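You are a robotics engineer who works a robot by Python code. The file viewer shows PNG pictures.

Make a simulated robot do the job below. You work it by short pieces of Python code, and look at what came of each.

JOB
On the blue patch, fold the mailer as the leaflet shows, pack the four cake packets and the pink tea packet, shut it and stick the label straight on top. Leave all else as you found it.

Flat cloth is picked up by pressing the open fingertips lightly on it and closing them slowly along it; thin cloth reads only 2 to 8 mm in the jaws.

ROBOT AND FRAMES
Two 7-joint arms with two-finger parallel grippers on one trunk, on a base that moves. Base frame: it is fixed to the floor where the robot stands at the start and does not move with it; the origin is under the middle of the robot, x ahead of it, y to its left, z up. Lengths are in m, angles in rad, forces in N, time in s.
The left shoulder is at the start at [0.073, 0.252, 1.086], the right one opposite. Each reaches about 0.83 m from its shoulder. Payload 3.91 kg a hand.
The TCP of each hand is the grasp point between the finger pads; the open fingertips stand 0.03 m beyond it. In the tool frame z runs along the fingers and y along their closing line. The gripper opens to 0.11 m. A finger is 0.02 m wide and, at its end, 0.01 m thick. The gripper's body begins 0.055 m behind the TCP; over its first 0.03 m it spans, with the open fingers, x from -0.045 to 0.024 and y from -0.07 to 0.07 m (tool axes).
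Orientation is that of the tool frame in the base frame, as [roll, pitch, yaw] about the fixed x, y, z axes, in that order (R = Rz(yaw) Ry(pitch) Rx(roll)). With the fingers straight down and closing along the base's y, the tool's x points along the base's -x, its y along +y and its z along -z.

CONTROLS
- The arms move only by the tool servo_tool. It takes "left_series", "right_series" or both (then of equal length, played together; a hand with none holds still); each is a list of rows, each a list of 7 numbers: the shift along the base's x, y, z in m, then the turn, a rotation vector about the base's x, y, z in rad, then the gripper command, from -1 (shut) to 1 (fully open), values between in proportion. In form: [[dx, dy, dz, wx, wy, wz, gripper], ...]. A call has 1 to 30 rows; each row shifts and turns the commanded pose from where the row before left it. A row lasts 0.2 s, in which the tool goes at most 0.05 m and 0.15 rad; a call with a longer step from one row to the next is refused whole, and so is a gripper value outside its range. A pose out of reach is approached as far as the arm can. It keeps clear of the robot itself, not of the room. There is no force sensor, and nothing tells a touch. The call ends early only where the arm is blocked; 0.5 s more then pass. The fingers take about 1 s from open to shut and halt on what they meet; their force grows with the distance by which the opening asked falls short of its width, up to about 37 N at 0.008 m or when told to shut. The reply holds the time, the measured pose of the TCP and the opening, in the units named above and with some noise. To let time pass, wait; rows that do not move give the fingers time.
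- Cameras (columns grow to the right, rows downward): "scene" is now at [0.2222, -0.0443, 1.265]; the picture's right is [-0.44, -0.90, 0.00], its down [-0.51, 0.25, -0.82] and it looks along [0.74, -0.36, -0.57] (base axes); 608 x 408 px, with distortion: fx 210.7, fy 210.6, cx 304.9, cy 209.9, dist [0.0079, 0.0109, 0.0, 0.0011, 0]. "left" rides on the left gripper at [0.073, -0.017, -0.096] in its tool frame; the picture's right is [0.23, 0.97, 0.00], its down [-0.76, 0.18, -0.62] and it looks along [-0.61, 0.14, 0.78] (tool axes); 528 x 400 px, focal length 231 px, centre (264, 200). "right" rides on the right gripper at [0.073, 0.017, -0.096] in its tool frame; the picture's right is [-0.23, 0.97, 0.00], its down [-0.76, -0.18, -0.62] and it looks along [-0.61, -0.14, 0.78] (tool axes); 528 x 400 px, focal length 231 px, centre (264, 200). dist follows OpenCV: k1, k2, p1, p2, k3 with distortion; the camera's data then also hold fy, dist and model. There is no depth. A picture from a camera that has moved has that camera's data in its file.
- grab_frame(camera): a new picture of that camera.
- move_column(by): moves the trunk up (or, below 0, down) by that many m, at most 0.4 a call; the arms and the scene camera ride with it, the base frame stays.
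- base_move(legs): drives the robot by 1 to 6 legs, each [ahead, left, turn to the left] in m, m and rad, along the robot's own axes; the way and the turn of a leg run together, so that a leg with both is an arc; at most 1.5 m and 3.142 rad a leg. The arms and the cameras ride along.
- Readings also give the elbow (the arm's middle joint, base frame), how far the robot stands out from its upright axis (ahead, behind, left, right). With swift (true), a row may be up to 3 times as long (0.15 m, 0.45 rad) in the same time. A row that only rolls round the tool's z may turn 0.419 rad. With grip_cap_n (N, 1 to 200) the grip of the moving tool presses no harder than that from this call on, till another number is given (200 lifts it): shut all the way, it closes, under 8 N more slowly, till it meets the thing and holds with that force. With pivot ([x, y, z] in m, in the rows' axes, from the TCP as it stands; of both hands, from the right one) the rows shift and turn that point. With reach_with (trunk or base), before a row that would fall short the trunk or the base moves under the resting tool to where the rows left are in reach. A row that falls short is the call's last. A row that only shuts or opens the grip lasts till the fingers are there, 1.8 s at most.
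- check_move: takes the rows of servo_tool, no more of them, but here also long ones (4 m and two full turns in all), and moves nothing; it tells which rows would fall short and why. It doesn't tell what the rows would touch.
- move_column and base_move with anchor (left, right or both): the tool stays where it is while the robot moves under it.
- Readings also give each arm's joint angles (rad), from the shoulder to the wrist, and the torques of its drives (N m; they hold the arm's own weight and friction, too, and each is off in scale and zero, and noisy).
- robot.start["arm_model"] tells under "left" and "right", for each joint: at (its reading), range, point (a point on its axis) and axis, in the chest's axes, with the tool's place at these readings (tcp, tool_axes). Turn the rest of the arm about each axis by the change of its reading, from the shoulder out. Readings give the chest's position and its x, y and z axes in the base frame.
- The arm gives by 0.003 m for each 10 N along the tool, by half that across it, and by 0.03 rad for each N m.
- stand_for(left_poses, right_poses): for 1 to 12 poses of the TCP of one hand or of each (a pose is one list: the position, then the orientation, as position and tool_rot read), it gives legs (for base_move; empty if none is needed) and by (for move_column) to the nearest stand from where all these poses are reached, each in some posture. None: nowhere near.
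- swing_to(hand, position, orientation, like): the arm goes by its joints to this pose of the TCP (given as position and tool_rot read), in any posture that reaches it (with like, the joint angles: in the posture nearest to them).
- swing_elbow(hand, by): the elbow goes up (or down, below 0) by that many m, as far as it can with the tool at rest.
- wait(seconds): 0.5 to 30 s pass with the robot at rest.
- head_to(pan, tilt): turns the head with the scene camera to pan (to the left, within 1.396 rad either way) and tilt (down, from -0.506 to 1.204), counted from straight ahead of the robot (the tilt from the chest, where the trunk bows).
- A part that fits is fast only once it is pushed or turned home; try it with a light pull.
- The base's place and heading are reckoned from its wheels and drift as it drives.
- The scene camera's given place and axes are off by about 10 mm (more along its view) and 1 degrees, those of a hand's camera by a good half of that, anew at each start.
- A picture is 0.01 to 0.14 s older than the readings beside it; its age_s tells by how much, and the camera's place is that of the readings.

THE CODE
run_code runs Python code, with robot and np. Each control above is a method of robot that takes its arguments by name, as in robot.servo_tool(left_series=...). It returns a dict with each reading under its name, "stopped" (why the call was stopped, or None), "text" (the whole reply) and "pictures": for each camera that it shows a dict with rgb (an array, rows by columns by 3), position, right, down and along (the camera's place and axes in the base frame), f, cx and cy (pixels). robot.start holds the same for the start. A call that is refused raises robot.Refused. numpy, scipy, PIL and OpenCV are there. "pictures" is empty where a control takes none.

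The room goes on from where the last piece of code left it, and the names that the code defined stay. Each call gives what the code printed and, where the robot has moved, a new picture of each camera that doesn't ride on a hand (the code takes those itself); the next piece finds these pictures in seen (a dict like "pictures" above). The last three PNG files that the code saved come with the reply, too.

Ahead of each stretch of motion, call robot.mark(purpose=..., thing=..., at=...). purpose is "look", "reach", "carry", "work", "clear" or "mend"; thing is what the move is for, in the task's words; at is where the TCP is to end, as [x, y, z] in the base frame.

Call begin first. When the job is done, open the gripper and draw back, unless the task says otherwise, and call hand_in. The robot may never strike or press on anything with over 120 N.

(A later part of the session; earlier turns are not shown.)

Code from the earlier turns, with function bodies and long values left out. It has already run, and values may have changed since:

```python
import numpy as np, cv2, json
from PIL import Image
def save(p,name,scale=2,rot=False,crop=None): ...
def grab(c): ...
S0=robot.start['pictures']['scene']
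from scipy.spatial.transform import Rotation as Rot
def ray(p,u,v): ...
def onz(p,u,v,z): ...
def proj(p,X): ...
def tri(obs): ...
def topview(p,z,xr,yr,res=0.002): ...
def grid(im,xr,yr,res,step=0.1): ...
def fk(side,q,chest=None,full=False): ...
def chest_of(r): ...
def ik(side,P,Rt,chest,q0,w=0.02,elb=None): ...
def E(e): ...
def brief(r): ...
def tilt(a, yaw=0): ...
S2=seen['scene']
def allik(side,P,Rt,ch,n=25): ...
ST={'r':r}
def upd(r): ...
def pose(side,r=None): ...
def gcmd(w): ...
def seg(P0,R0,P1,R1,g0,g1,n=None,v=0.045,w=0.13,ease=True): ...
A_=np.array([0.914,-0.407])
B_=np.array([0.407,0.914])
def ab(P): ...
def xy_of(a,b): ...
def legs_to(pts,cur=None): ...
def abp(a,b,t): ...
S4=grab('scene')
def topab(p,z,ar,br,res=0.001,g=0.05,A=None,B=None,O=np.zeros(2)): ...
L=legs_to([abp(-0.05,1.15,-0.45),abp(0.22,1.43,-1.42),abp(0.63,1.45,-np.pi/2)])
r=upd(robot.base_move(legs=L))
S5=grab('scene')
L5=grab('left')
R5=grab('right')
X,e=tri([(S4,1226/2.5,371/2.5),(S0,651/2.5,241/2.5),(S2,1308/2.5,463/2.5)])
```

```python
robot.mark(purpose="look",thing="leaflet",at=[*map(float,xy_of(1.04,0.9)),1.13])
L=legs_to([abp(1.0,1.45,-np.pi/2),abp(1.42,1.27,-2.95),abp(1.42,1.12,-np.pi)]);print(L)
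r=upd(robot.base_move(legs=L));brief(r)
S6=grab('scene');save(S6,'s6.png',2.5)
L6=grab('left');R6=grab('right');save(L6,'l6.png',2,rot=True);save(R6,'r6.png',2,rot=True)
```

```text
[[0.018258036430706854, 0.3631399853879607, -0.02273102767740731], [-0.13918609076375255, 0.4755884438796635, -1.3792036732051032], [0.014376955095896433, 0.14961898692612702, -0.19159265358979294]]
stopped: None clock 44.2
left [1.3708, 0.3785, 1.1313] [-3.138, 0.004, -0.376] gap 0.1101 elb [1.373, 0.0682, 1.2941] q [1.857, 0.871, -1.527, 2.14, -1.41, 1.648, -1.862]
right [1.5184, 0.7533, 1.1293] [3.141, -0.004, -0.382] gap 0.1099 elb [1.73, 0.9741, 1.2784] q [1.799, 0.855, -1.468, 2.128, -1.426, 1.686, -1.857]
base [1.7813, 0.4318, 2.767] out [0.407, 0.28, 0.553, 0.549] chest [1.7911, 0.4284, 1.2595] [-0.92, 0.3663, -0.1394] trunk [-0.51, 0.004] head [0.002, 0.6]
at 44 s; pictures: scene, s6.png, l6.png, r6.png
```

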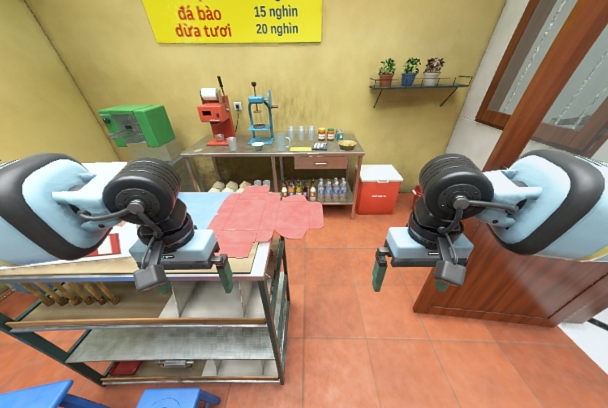

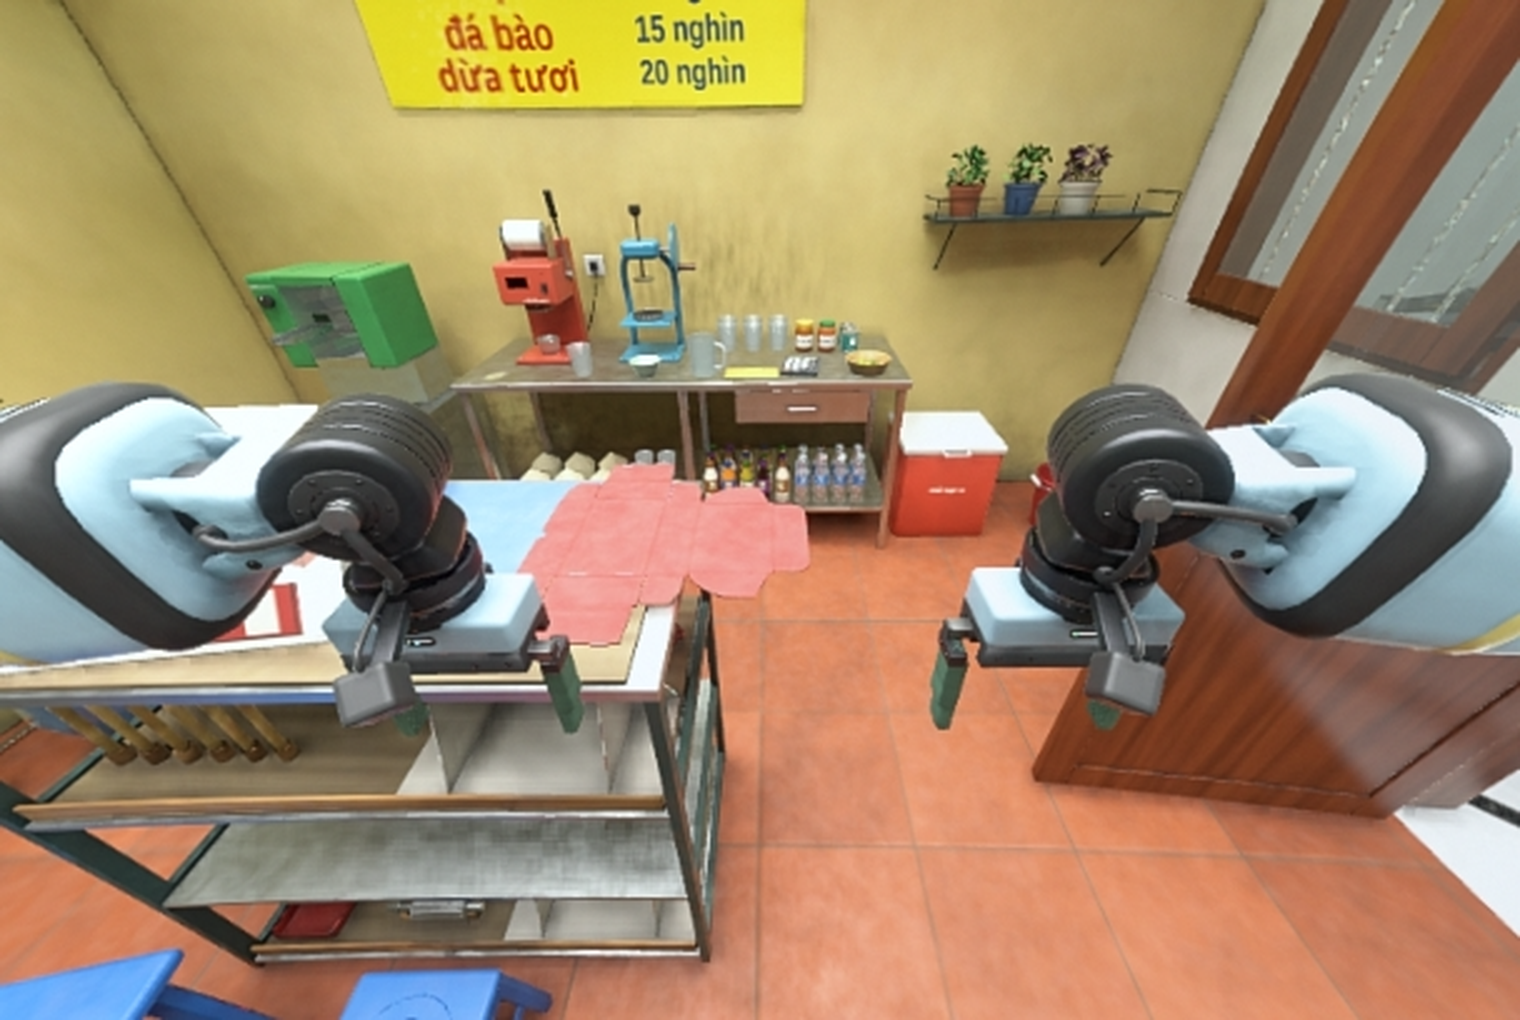

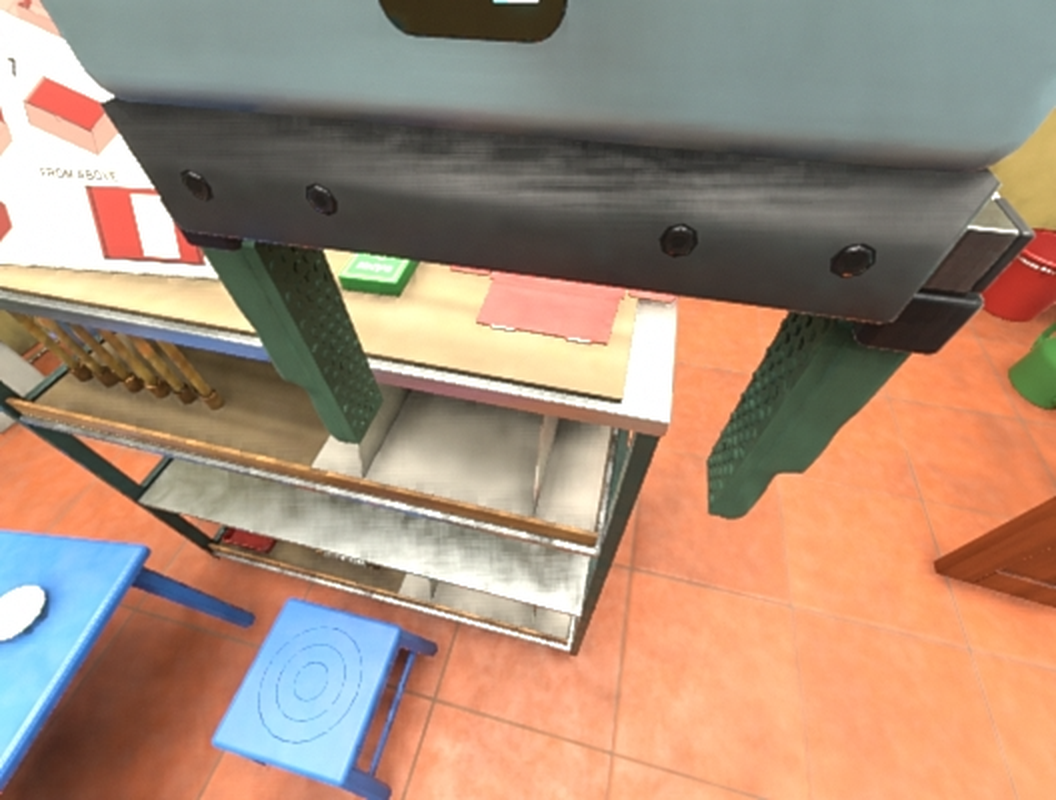

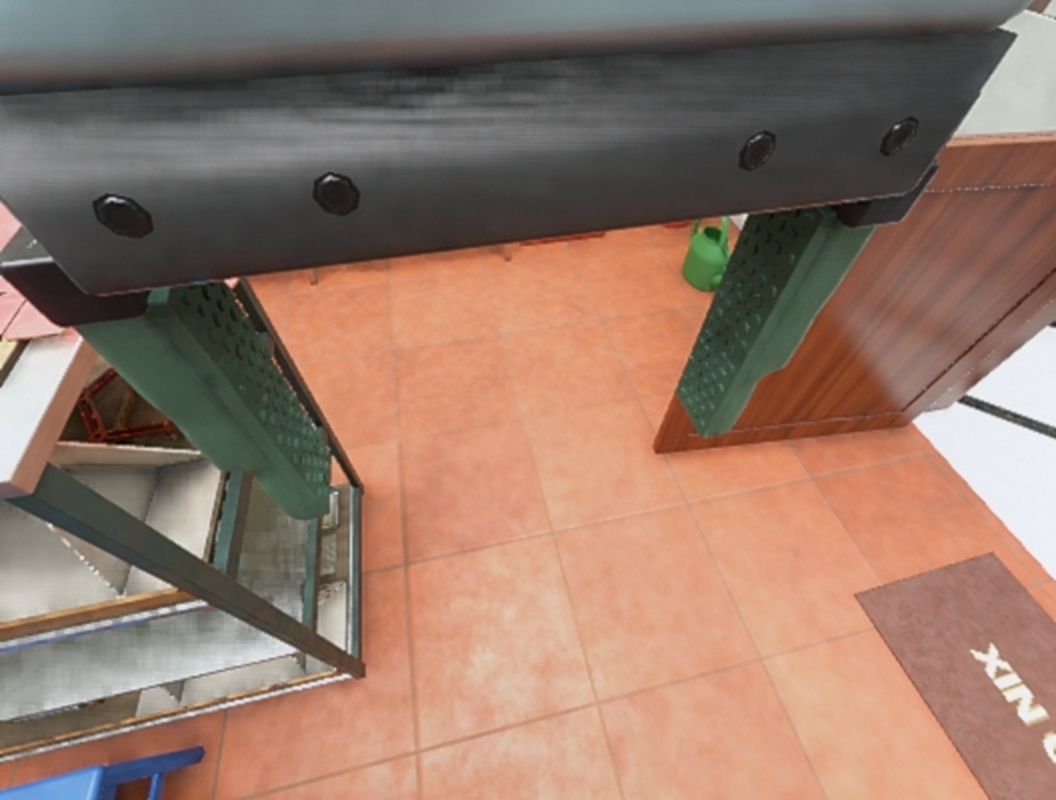

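```python
print(ab(onz(S6,658/2.5,690/2.5,0.94)),ab(onz(S6,627/2.5,682/2.5,0.945)),ab(onz(S6,100/2.5,688/2.5,0.945)),ab(onz(S6,312/2.5,405/2.5,1.21)))
def W(a,b,z): return np.array([*xy_of(a,b),z])
HD=ST['r']['robot x, y, heading'][2]
Rt=tilt(0.80,HD+0.08); P=W(0.99,0.40,1.21)
P0,R0_=pose('left')
rows=seg(P0,R0_,P,Rt,1,1)
print(len(rows)); print(robot.check_move(left_series=rows)['text'])
```

```text
[0.9381 0.9773 0.94  ] [0.9321 0.9398 0.945 ] [0.9574 0.3454 0.945 ] [0.7554 0.5578 1.21  ]
16
left hand would fall short: row 13, 14, 15, 16 (row 13: joint 7 at its end (1 is at the shoulder); short by 0.028 m and 0.035 rad; another posture of the arm reaches the last pose; with reach_with the robot looks for a place from which the rows are in reach)
at 44 s; pictures: scene
```

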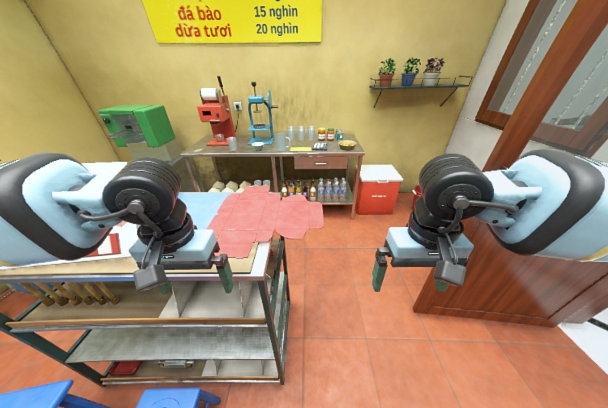

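```python
def campose(side,P,Rt):
    sg=1 if side=='left' else -1
    return dict(position=P+Rt@np.array([0.073,-0.017*sg,-0.096]),right=Rt@np.array([0.229*sg,0.9734,0]),down=Rt@np.array([-0.7606,0.178*sg,-0.624]),along=Rt@np.array([-0.6077,0.143*sg,0.781]),f=230.7,cx=264,cy=200)
LC=np.array([W(0.895,0.56,0.95),W(0.945,0.145,0.95),W(0.81,0.135,1.21),W(0.76,0.555,1.21)])
for (a,b,z,t,yaw,roll) in [(1.02,0.40,1.21,0.8,0.08,0.4),(1.02,0.40,1.21,0.8,0.08,-0.4),(1.02,0.46,1.21,0.8,0.15,0),(1.02,0.46,1.21,0.8,0.15,-0.25),(1.02,0.46,1.21,0.8,0.15,0.25),(1.02,0.42,1.22,0.7,0.1,0.25)]:
    Rt=tilt(t,HD+yaw)@Rot.from_euler('z',roll).as_matrix(); P=W(a,b,z)
    rows=seg(P0,R0_,P,Rt,1,1)
    print((a,b,z,t,yaw,roll),robot.check_move(left_series=rows)['text'][:150]); print(proj(campose('left',P,Rt),LC).round(0).tolist())
```

```text
(1.02, 0.4, 1.21, 0.8, 0.08, 0.4) left hand would fall short: row 10, 11, 12, 13, 14, 15 (row 10: joint 7 at its end (1 is at the shoulder); short by 0.026 m and 0.035 rad; another pos
[[101.0, 7.0], [488.0, -84.0], [444.0, 192.0], [169.0, 227.0]]
(1.02, 0.4, 1.21, 0.8, 0.08, -0.4) every row is in reach
[[179.0, -161.0], [435.0, 122.0], [313.0, 257.0], [52.0, 124.0]]
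(1.02, 0.46, 1.21, 0.8, 0.15, 0) every row is in reach
[[172.0, -66.0], [483.0, 63.0], [387.0, 238.0], [141.0, 195.0]]
(1.02, 0.46, 1.21, 0.8, 0.15, -0.25) every row is in reach
[[206.0, -95.0], [452.0, 118.0], [345.0, 255.0], [110.0, 166.0]]
(1.02, 0.46, 1.21, 0.8, 0.15, 0.25) left hand would fall short: row 12, 13, 14 (row 12: joint 7 at its end (1 is at the shoulder); short by 0.023 m and 0.035 rad; another posture of the 
[[150.0, -28.0], [508.0, -9.0], [432.0, 212.0], [174.0, 215.0]]
(1.02, 0.42, 1.22, 0.7, 0.1, 0.25) left hand would fall short: row 11, 12, 13, 14, 15 (row 11: joint 7 at its end (1 is at the shoulder); short by 0.025 m and 0.035 rad; another posture
[[132.0, -2.0], [476.0, -2.0], [425.0, 221.0], [156.0, 224.0]]
at 44 s; pictures: scene
```

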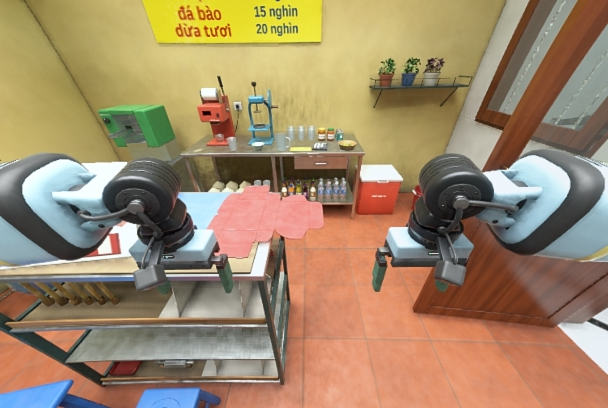

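```python
Rt=tilt(0.68,HD+0.17); P=W(1.04,0.46,1.21)
rows=seg(P0,R0_,P,Rt,1,1)
robot.mark(purpose="look",thing="leaflet",at=list(map(float,P)))
r=upd(robot.servo_tool(left_series=rows));brief(r)
def grabavg(c,n=6):
    ps=[grab(c) for i in range(n)]
    p=dict(ps[-1]); p['rgb']=np.clip(np.mean([q['rgb'].astype(float) for q in ps],0)+0.5,0,255).astype(np.uint8); return p
L7=grabavg('left');save(L7,'l7.png',3,rot=True)
def planeview(p,O,U,V,w,h,res):
    us=np.arange(0,w,res);vs=np.arange(0,h,res);UU,VV=np.meshgrid(us,vs)
    P=O+UU.ravel()[:,None]*U+VV.ravel()[:,None]*V
    uv=proj(p,P)
    return cv2.remap(p['rgb'],uv[:,0].reshape(UU.shape).astype(np.float32),uv[:,1].reshape(UU.shape).astype(np.float32),cv2.INTER_LANCZOS4)
def unit(v): return np.array(v,float)/np.linalg.norm(v)
U=unit(LC[3]-LC[2]);V=unit(LC[1]-LC[2])
Image.fromarray(planeview(L7,LC[2]-0.03*U-0.03*V,U,V,0.48,0.36,0.00033)).save('leaf1.png')
```

```text
stopped: None clock 47.5
left [1.1389, -0.0021, 1.2104] [3.138, 0.685, -0.21] gap 0.1101 elb [1.5393, -0.1008, 1.2657] q [1.77, 1.607, -1.321, 1.587, -1.672, 1.203, -2.988]
right [1.5186, 0.7537, 1.1293] [3.141, -0.004, -0.382] gap 0.1099 elb [1.73, 0.9741, 1.2784] q [1.799, 0.855, -1.468, 2.128, -1.426, 1.686, -1.857]
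base [1.7812, 0.4317, 2.767] out [0.47, 0.28, 0.713, 0.55] chest [1.7913, 0.4288, 1.2595] [-0.92, 0.3664, -0.1393] trunk [-0.51, 0.004] head [0.002, 0.6]
at 47 s; pictures: scene, l7.png, leaf1.png
```

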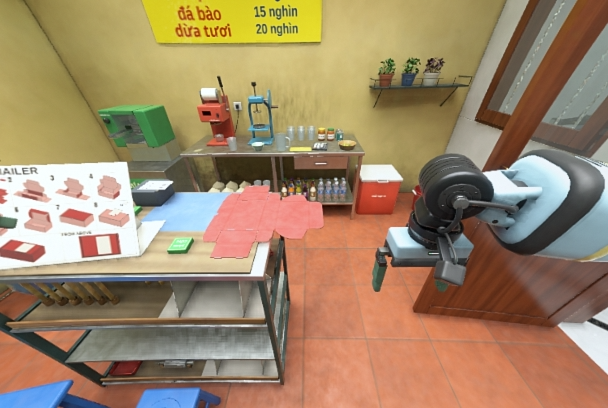

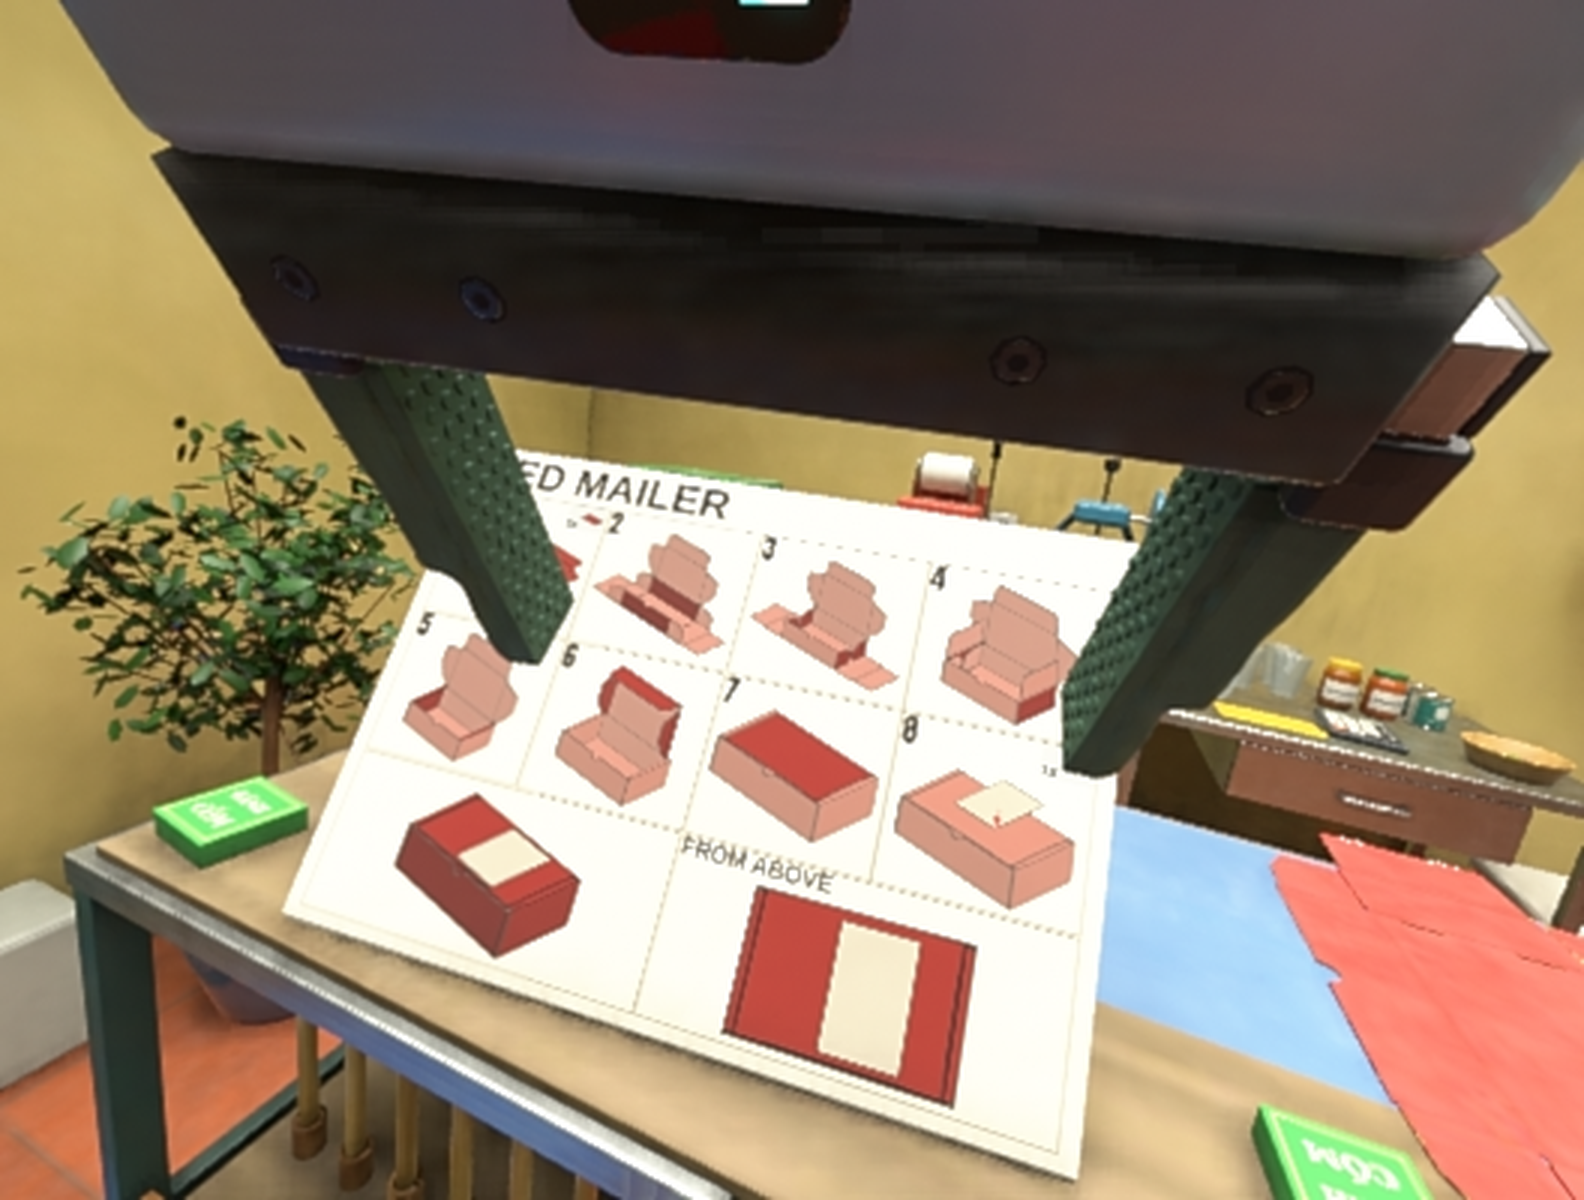

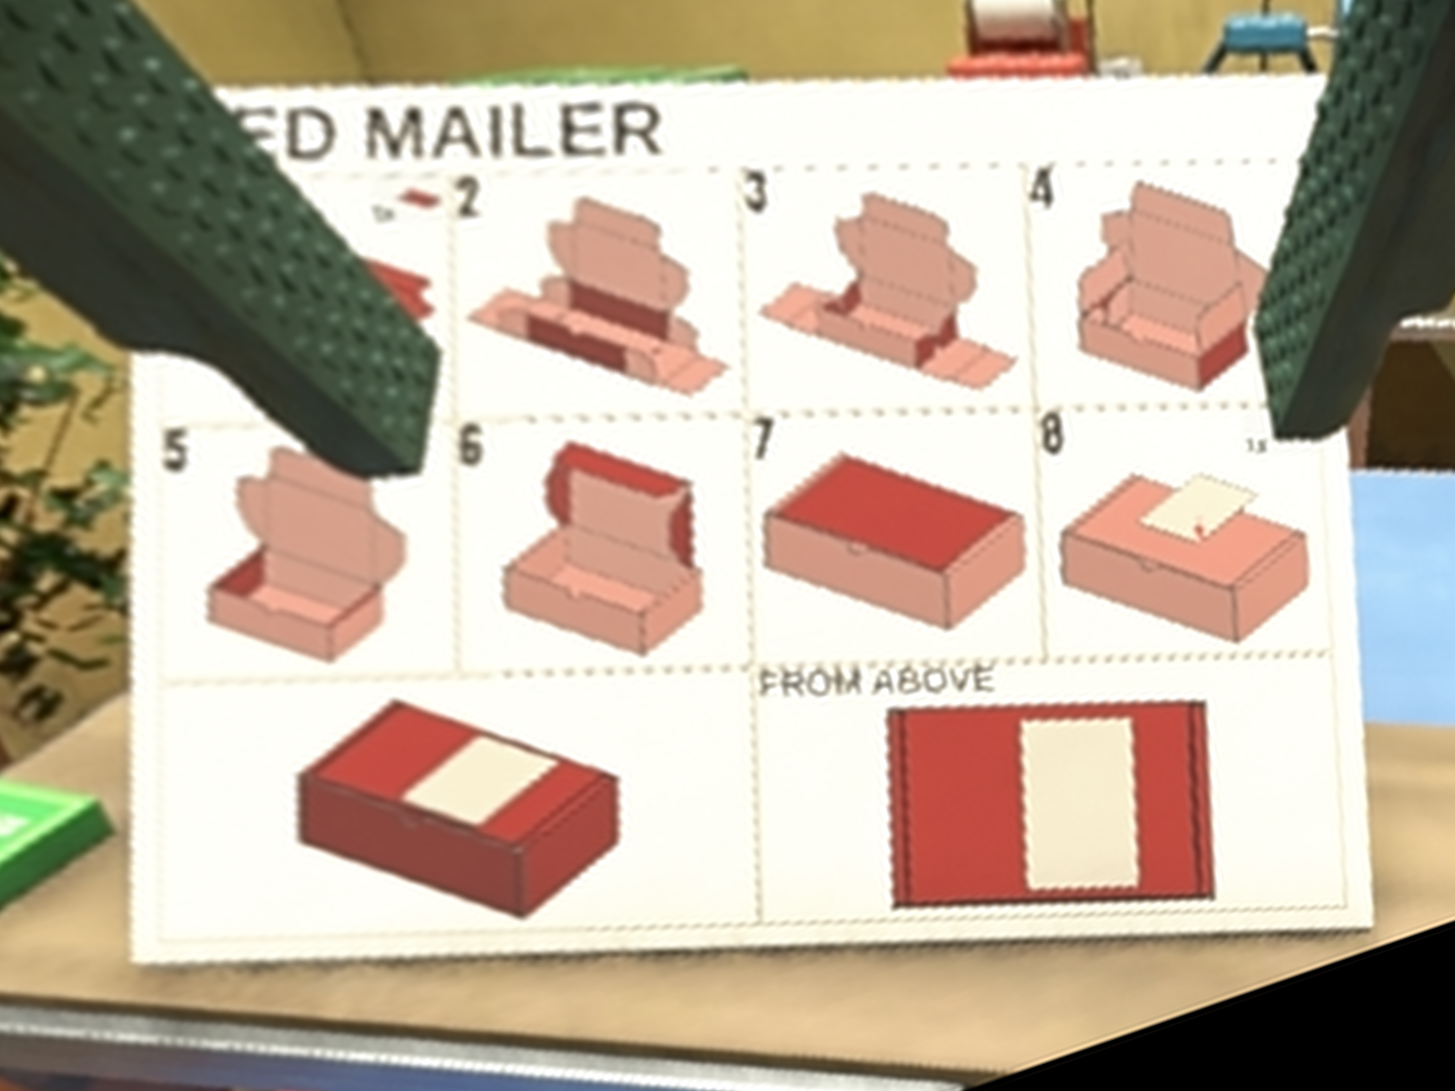

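```python
S7=grabavg('scene')
save(S7,'s7c.png',8,crop=(0,150,170,280))
save(L7,'l7c.png',8,rot=True,crop=(0,0,130,150))
save(L6,'l6c.png',8,rot=True,crop=(170,190,370,290))
```

```text
at 47 s; pictures: s7c.png, l7c.png, l6c.png
```

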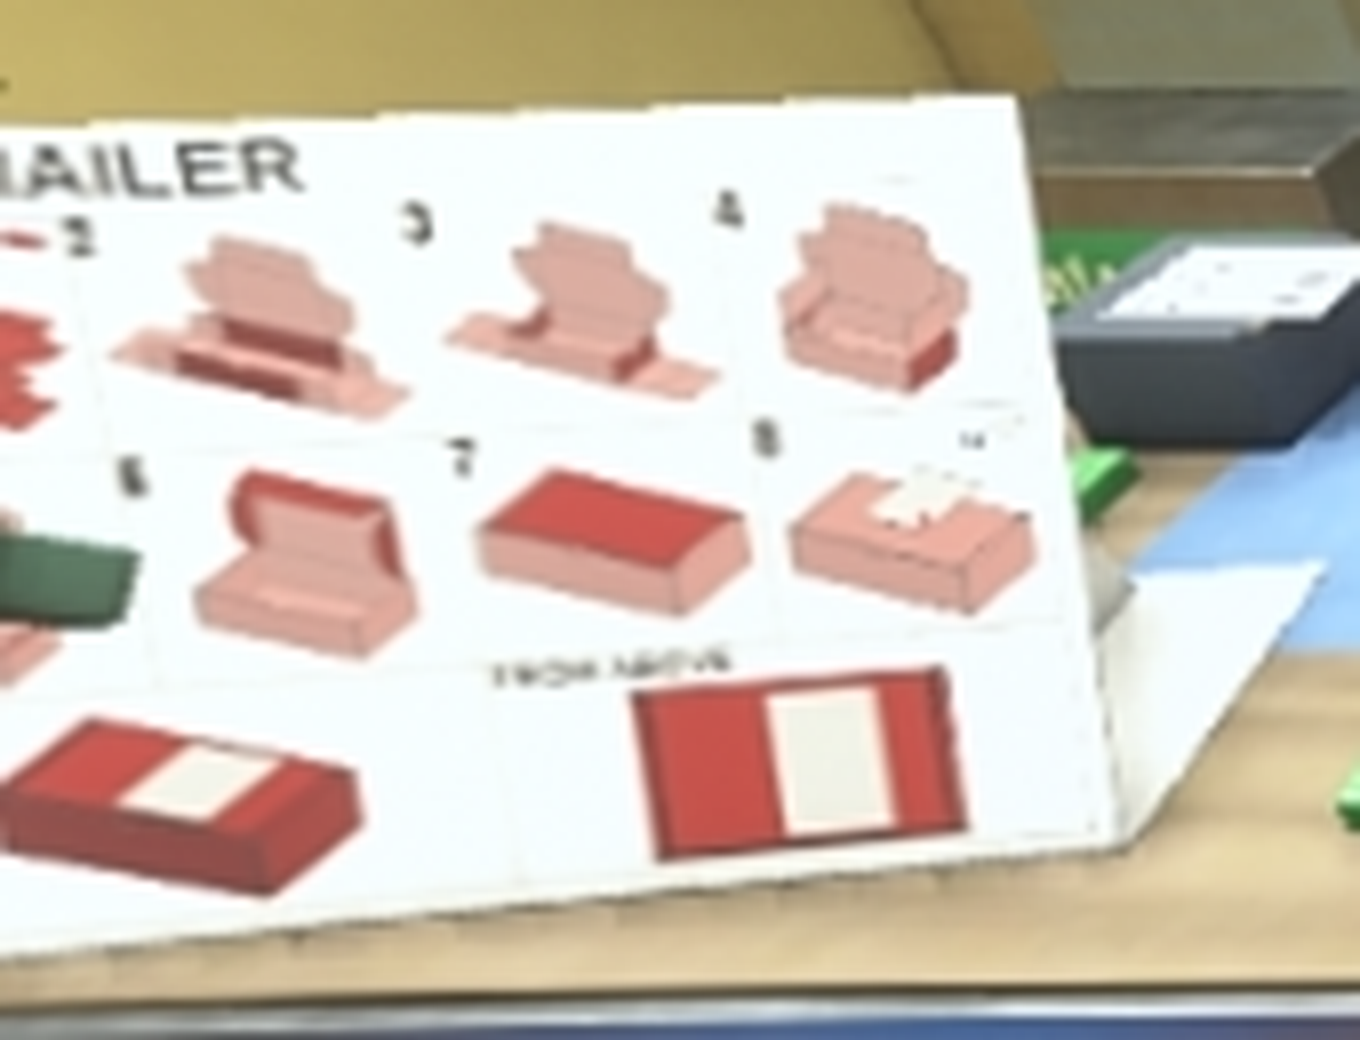

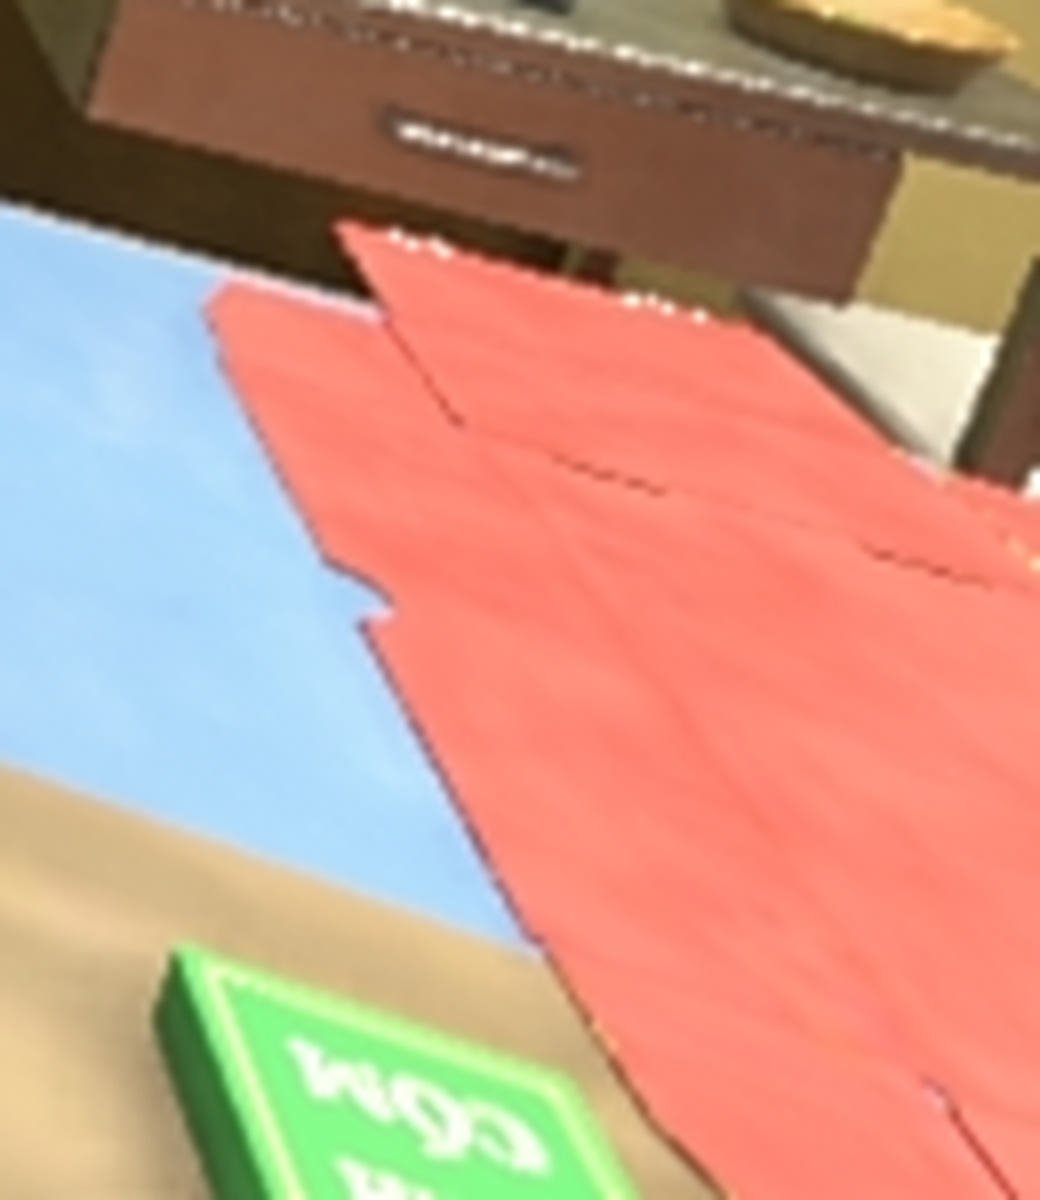

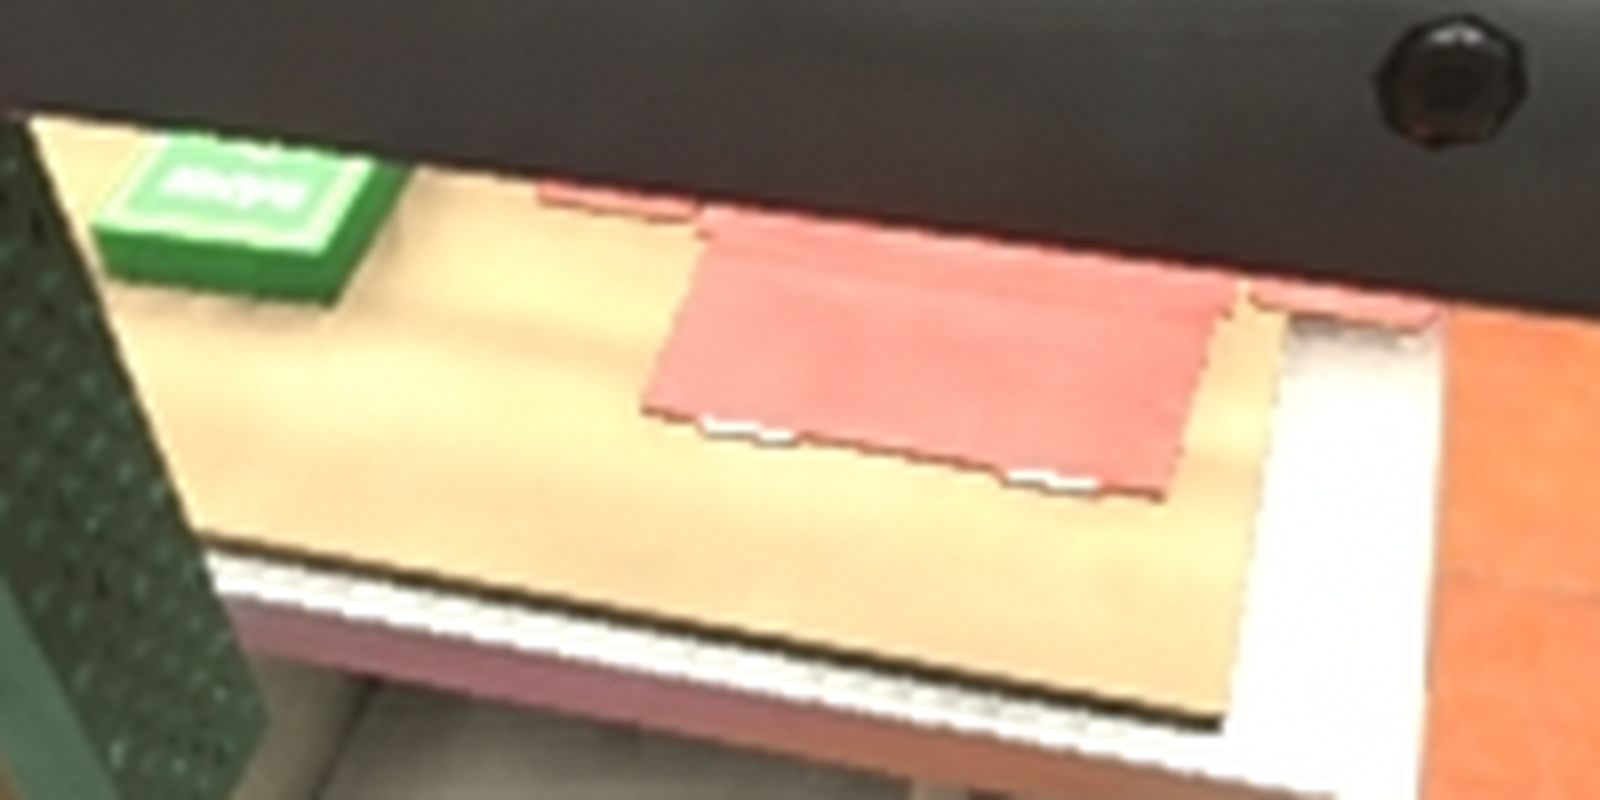

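```python
def torob(P,r):
    x,y,t=r['robot x, y, heading'];c,s=np.cos(t),np.sin(t);d=P[:2]-[x,y]
    return np.array([c*d[0]+s*d[1],-s*d[0]+c*d[1],P[2]])
def fromrob(p,r=None):
    r=r or ST['r'];x,y,t=r['robot x, y, heading'];c,s=np.cos(t),np.sin(t)
    return np.array([x+c*p[0]-s*p[1],y+s*p[0]+c*p[1],p[2]])
for p in (L6,R6):
    print([torob(onz(p,u,0,0.25),r).round(2).tolist() for u in (0,130,264,400,527)])
P0,R0_=pose('left');P=fromrob([0.34,0.22,1.13])
robot.mark(purpose="reach",thing="mailer blank",at=list(map(float,W(0.45,0.85,1.13))))
r=upd(robot.servo_tool(left_series=seg(P0,R0_,P,tilt(0,HD),1,1)));brief(r)
L=legs_to([abp(1.42,1.27,-2.95),abp(1.0,1.45,-np.pi/2),abp(0.22,1.43,-1.44),abp(-0.05,1.15,-0.45),abp(-0.02,0.85,0)]);print(L)
r=upd(robot.base_move(legs=L));brief(r)
S8=grabavg('scene');save(S8,'s8.png',2.5)
L8=grabavg('left');R8=grabavg('right');save(L8,'l8.png',2,rot=True);save(R8,'r8.png',2,rot=True)
```

```text
[[0.45, -0.66, 0.25], [0.35, -0.25, 0.25], [0.26, 0.17, 0.25], [0.16, 0.59, 0.25], [0.07, 0.99, 0.25]]
[[0.05, -1.0, 0.25], [0.15, -0.59, 0.25], [0.25, -0.18, 0.25], [0.35, 0.25, 0.25], [0.44, 0.64, 0.25]]
stopped: None clock 50.7
left [1.3857, 0.3499, 1.1308] [3.14, -0.007, -0.375] gap 0.1101 elb [1.3844, 0.0486, 1.2672] q [1.723, 0.951, -1.368, 2.225, -1.424, 1.74, -1.848]
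right [1.5186, 0.7534, 1.1294] [3.141, -0.004, -0.382] gap 0.1099 elb [1.7308, 0.9735, 1.282] q [1.796, 0.855, -1.47, 2.124, -1.428, 1.684, -1.859]
base [1.7813, 0.4317, 2.767] out [0.407, 0.28, 0.575, 0.55] chest [1.7922, 0.4276, 1.2607] [-0.9205, 0.3666, -0.1356] trunk [-0.51, 0.004] head [0.002, 0.6]
[[0.01285065595459386, -0.15440773208709802, 0.1472506062970762], [0.13918609076375252, -0.4755884438796634, 1.3792036732051027], [-0.031055302070583126, -0.7806031927169635, 0.13079632679489706], [0.07171759146523932, -0.3991436554058612, 0.9900000000000002], [0.097042698230975, -0.288320860947162, 0.4500000000000002]]
stopped: None clock 70.4
left [0.7209, 0.8572, 1.1325] [3.141, -0.007, 2.665] gap 0.1101 elb [0.7531, 1.157, 1.2674] q [1.723, 0.953, -1.367, 2.225, -1.424, 1.738, -1.85]
right [0.546, 0.4682, 1.1303] [-3.141, -0.006, 2.658] gap 0.1099 elb [0.3154, 0.2704, 1.2857] q [1.796, 0.855, -1.47, 2.124, -1.428, 1.684, -1.859]
base [0.3175, 0.8144, -0.483] out [0.408, 0.28, 0.574, 0.55] chest [0.3065, 0.8192, 1.2603] [0.8777, -0.4596, -0.136] trunk [-0.511, 0.003] head [0.0, 0.6]
at 70 s; pictures: scene, s8.png, l8.png, r8.png
```

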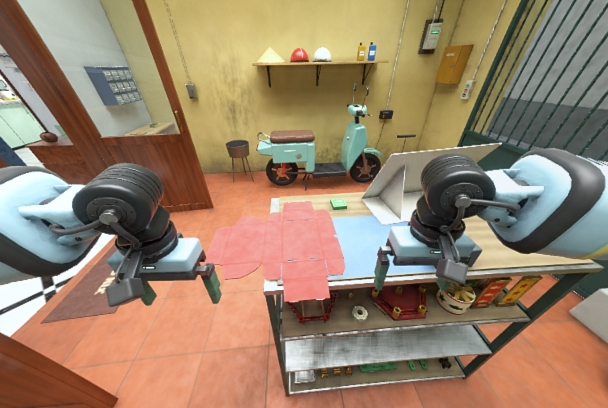

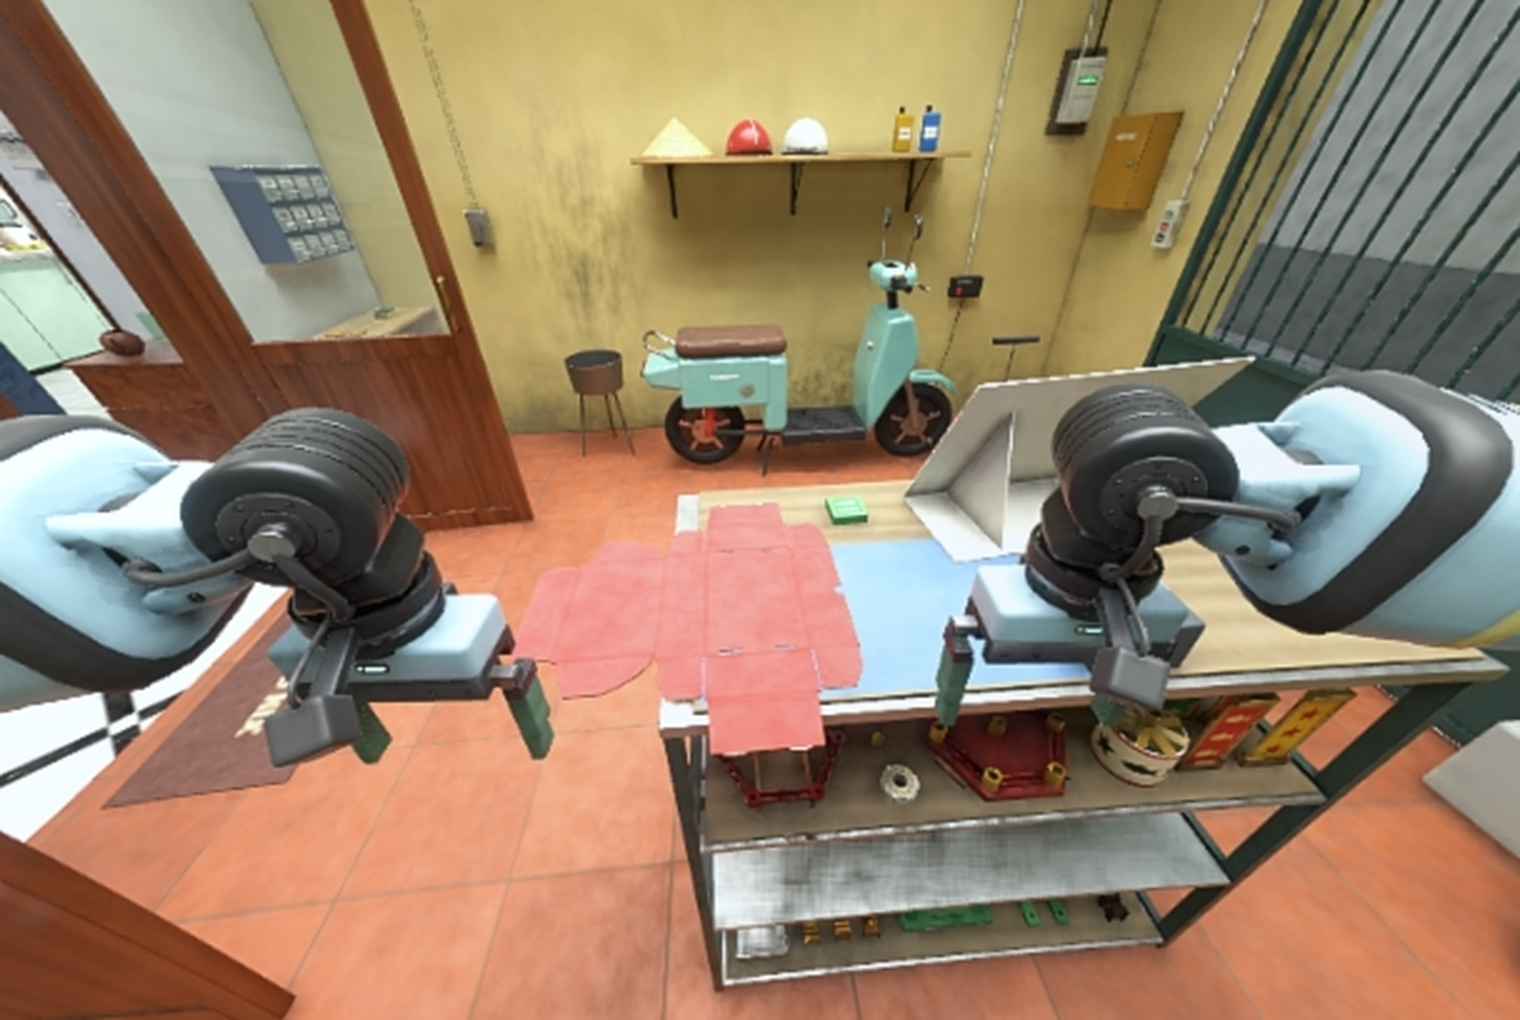

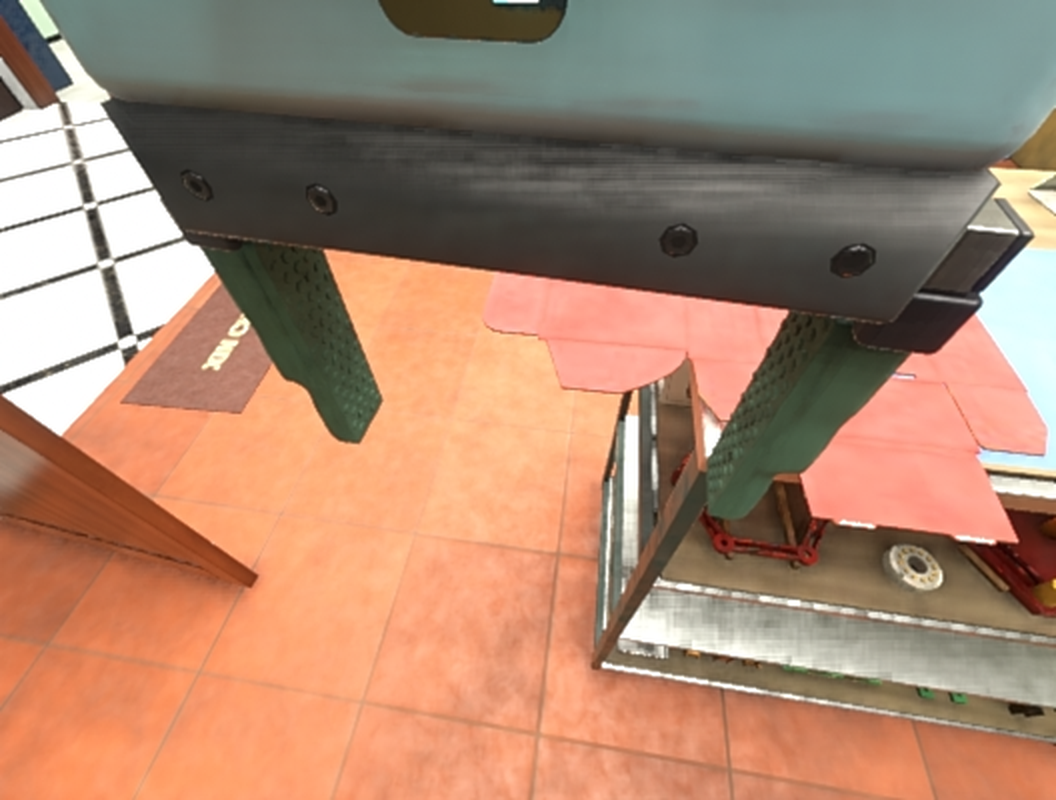

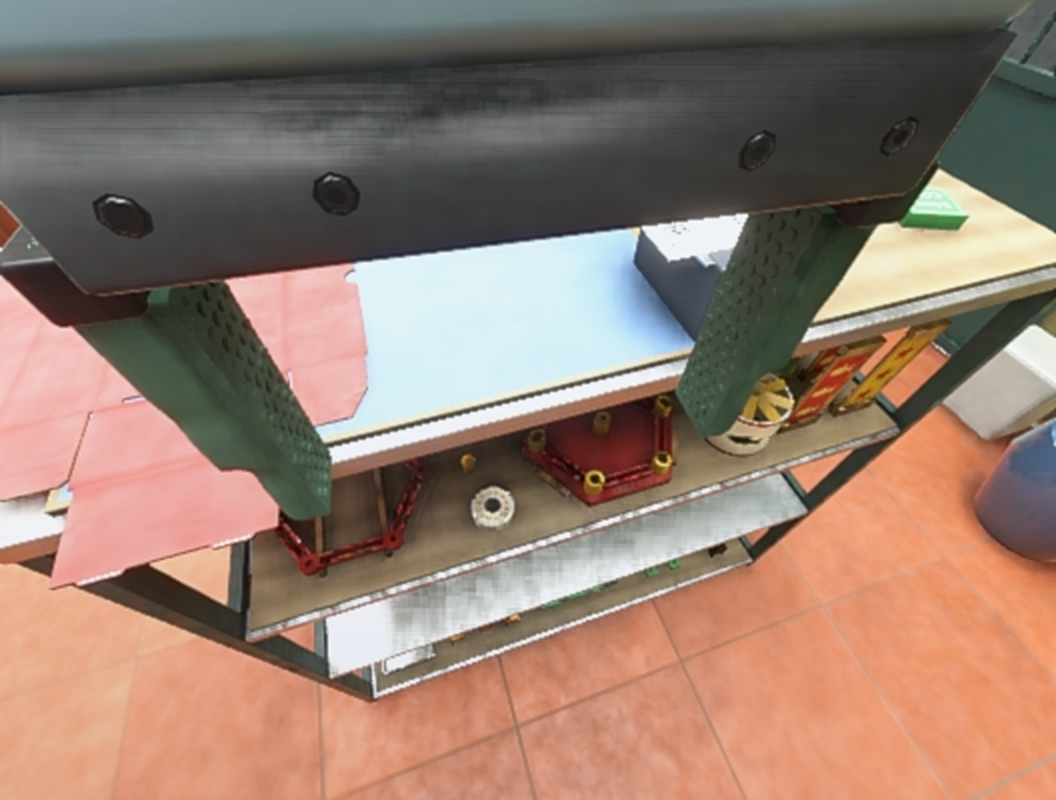

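```python
R8r=ST['r']
def overlay(p,segs,name,scale=4,crop=None,rot=False,col=(255,255,0),pts=None,ticks=True):
    H,Wd=p['rgb'].shape[:2]
    x0,y0,x1,y1=crop or (0,0,Wd,H)
    im=cv2.resize(p['rgb'][y0:y1,x0:x1],None,fx=scale,fy=scale,interpolation=cv2.INTER_CUBIC)
    def px(uv): return ((uv-[x0,y0]+0.5)*scale-0.5)
    for s in segs:
        s=np.array(s,float)
        P=np.concatenate([np.linspace(s[i],s[i+1],8) for i in range(len(s)-1)])
        if np.any((P-p['position'])@p['along']<0.01): continue
        uv=px(proj(p,P))
        cv2.polylines(im,[np.round(uv*8).astype(np.int32)],False,col,1,cv2.LINE_AA,3)
    if pts is not None:
        for q in px(proj(p,pts)): cv2.circle(im,tuple(np.round(q).astype(int)),3,(0,255,255),1)
    if rot: im=np.ascontiguousarray(im[::-1,::-1])
    if ticks:
        st=10 if scale>=5 else (20 if scale>=3 else 50)
        for u in range((x0//st+1)*st,x1,st):
            c=int(px(np.array([u,0]))[0]); c=im.shape[1]-1-c if rot else c
            cv2.line(im,(c,0),(c,8),(0,255,255),1); cv2.putText(im,str(u),(c-10,20),0,0.38,(0,255,255),1)
        for v in range((y0//st+1)*st,y1,st):
            c=int(px(np.array([0,v]))[1]); c=im.shape[0]-1-c if rot else c
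            cv2.line(im,(0,c),(8,c),(0,255,255),1); cv2.putText(im,str(v),(10,c+4),0,0.38,(0,255,255),1)
    Image.fromarray(im).save(name); return im
def fingersegs(P,Rt,gap):
    out=[]
    for s in (1,-1):
        y=s*gap/2
        out.append([(0.01,y,-0.045),(0.01,y,0.03),(-0.01,y,0.03),(-0.01,y,-0.045)])
        out.append([(0.01,y,0.03),(0.01,y+s*0.01,0.03),(-0.01,y+s*0.01,0.03),(-0.01,y,0.03)])
    return [P+np.array(o)@Rt.T for o in out]
overlay(L8,fingersegs(*pose('left'),0.11),'a.png',4,(110,120,440,300))
overlay(R8,fingersegs(*pose('right'),0.11),'b.png',4,(90,120,420,300))
overlay(S8,fingersegs(*pose('left'),0.11)+fingersegs(*pose('right'),0.11),'c.png',4,(100,215,480,320))
```

```text
at 70 s; pictures: a.png, b.png, c.png
```

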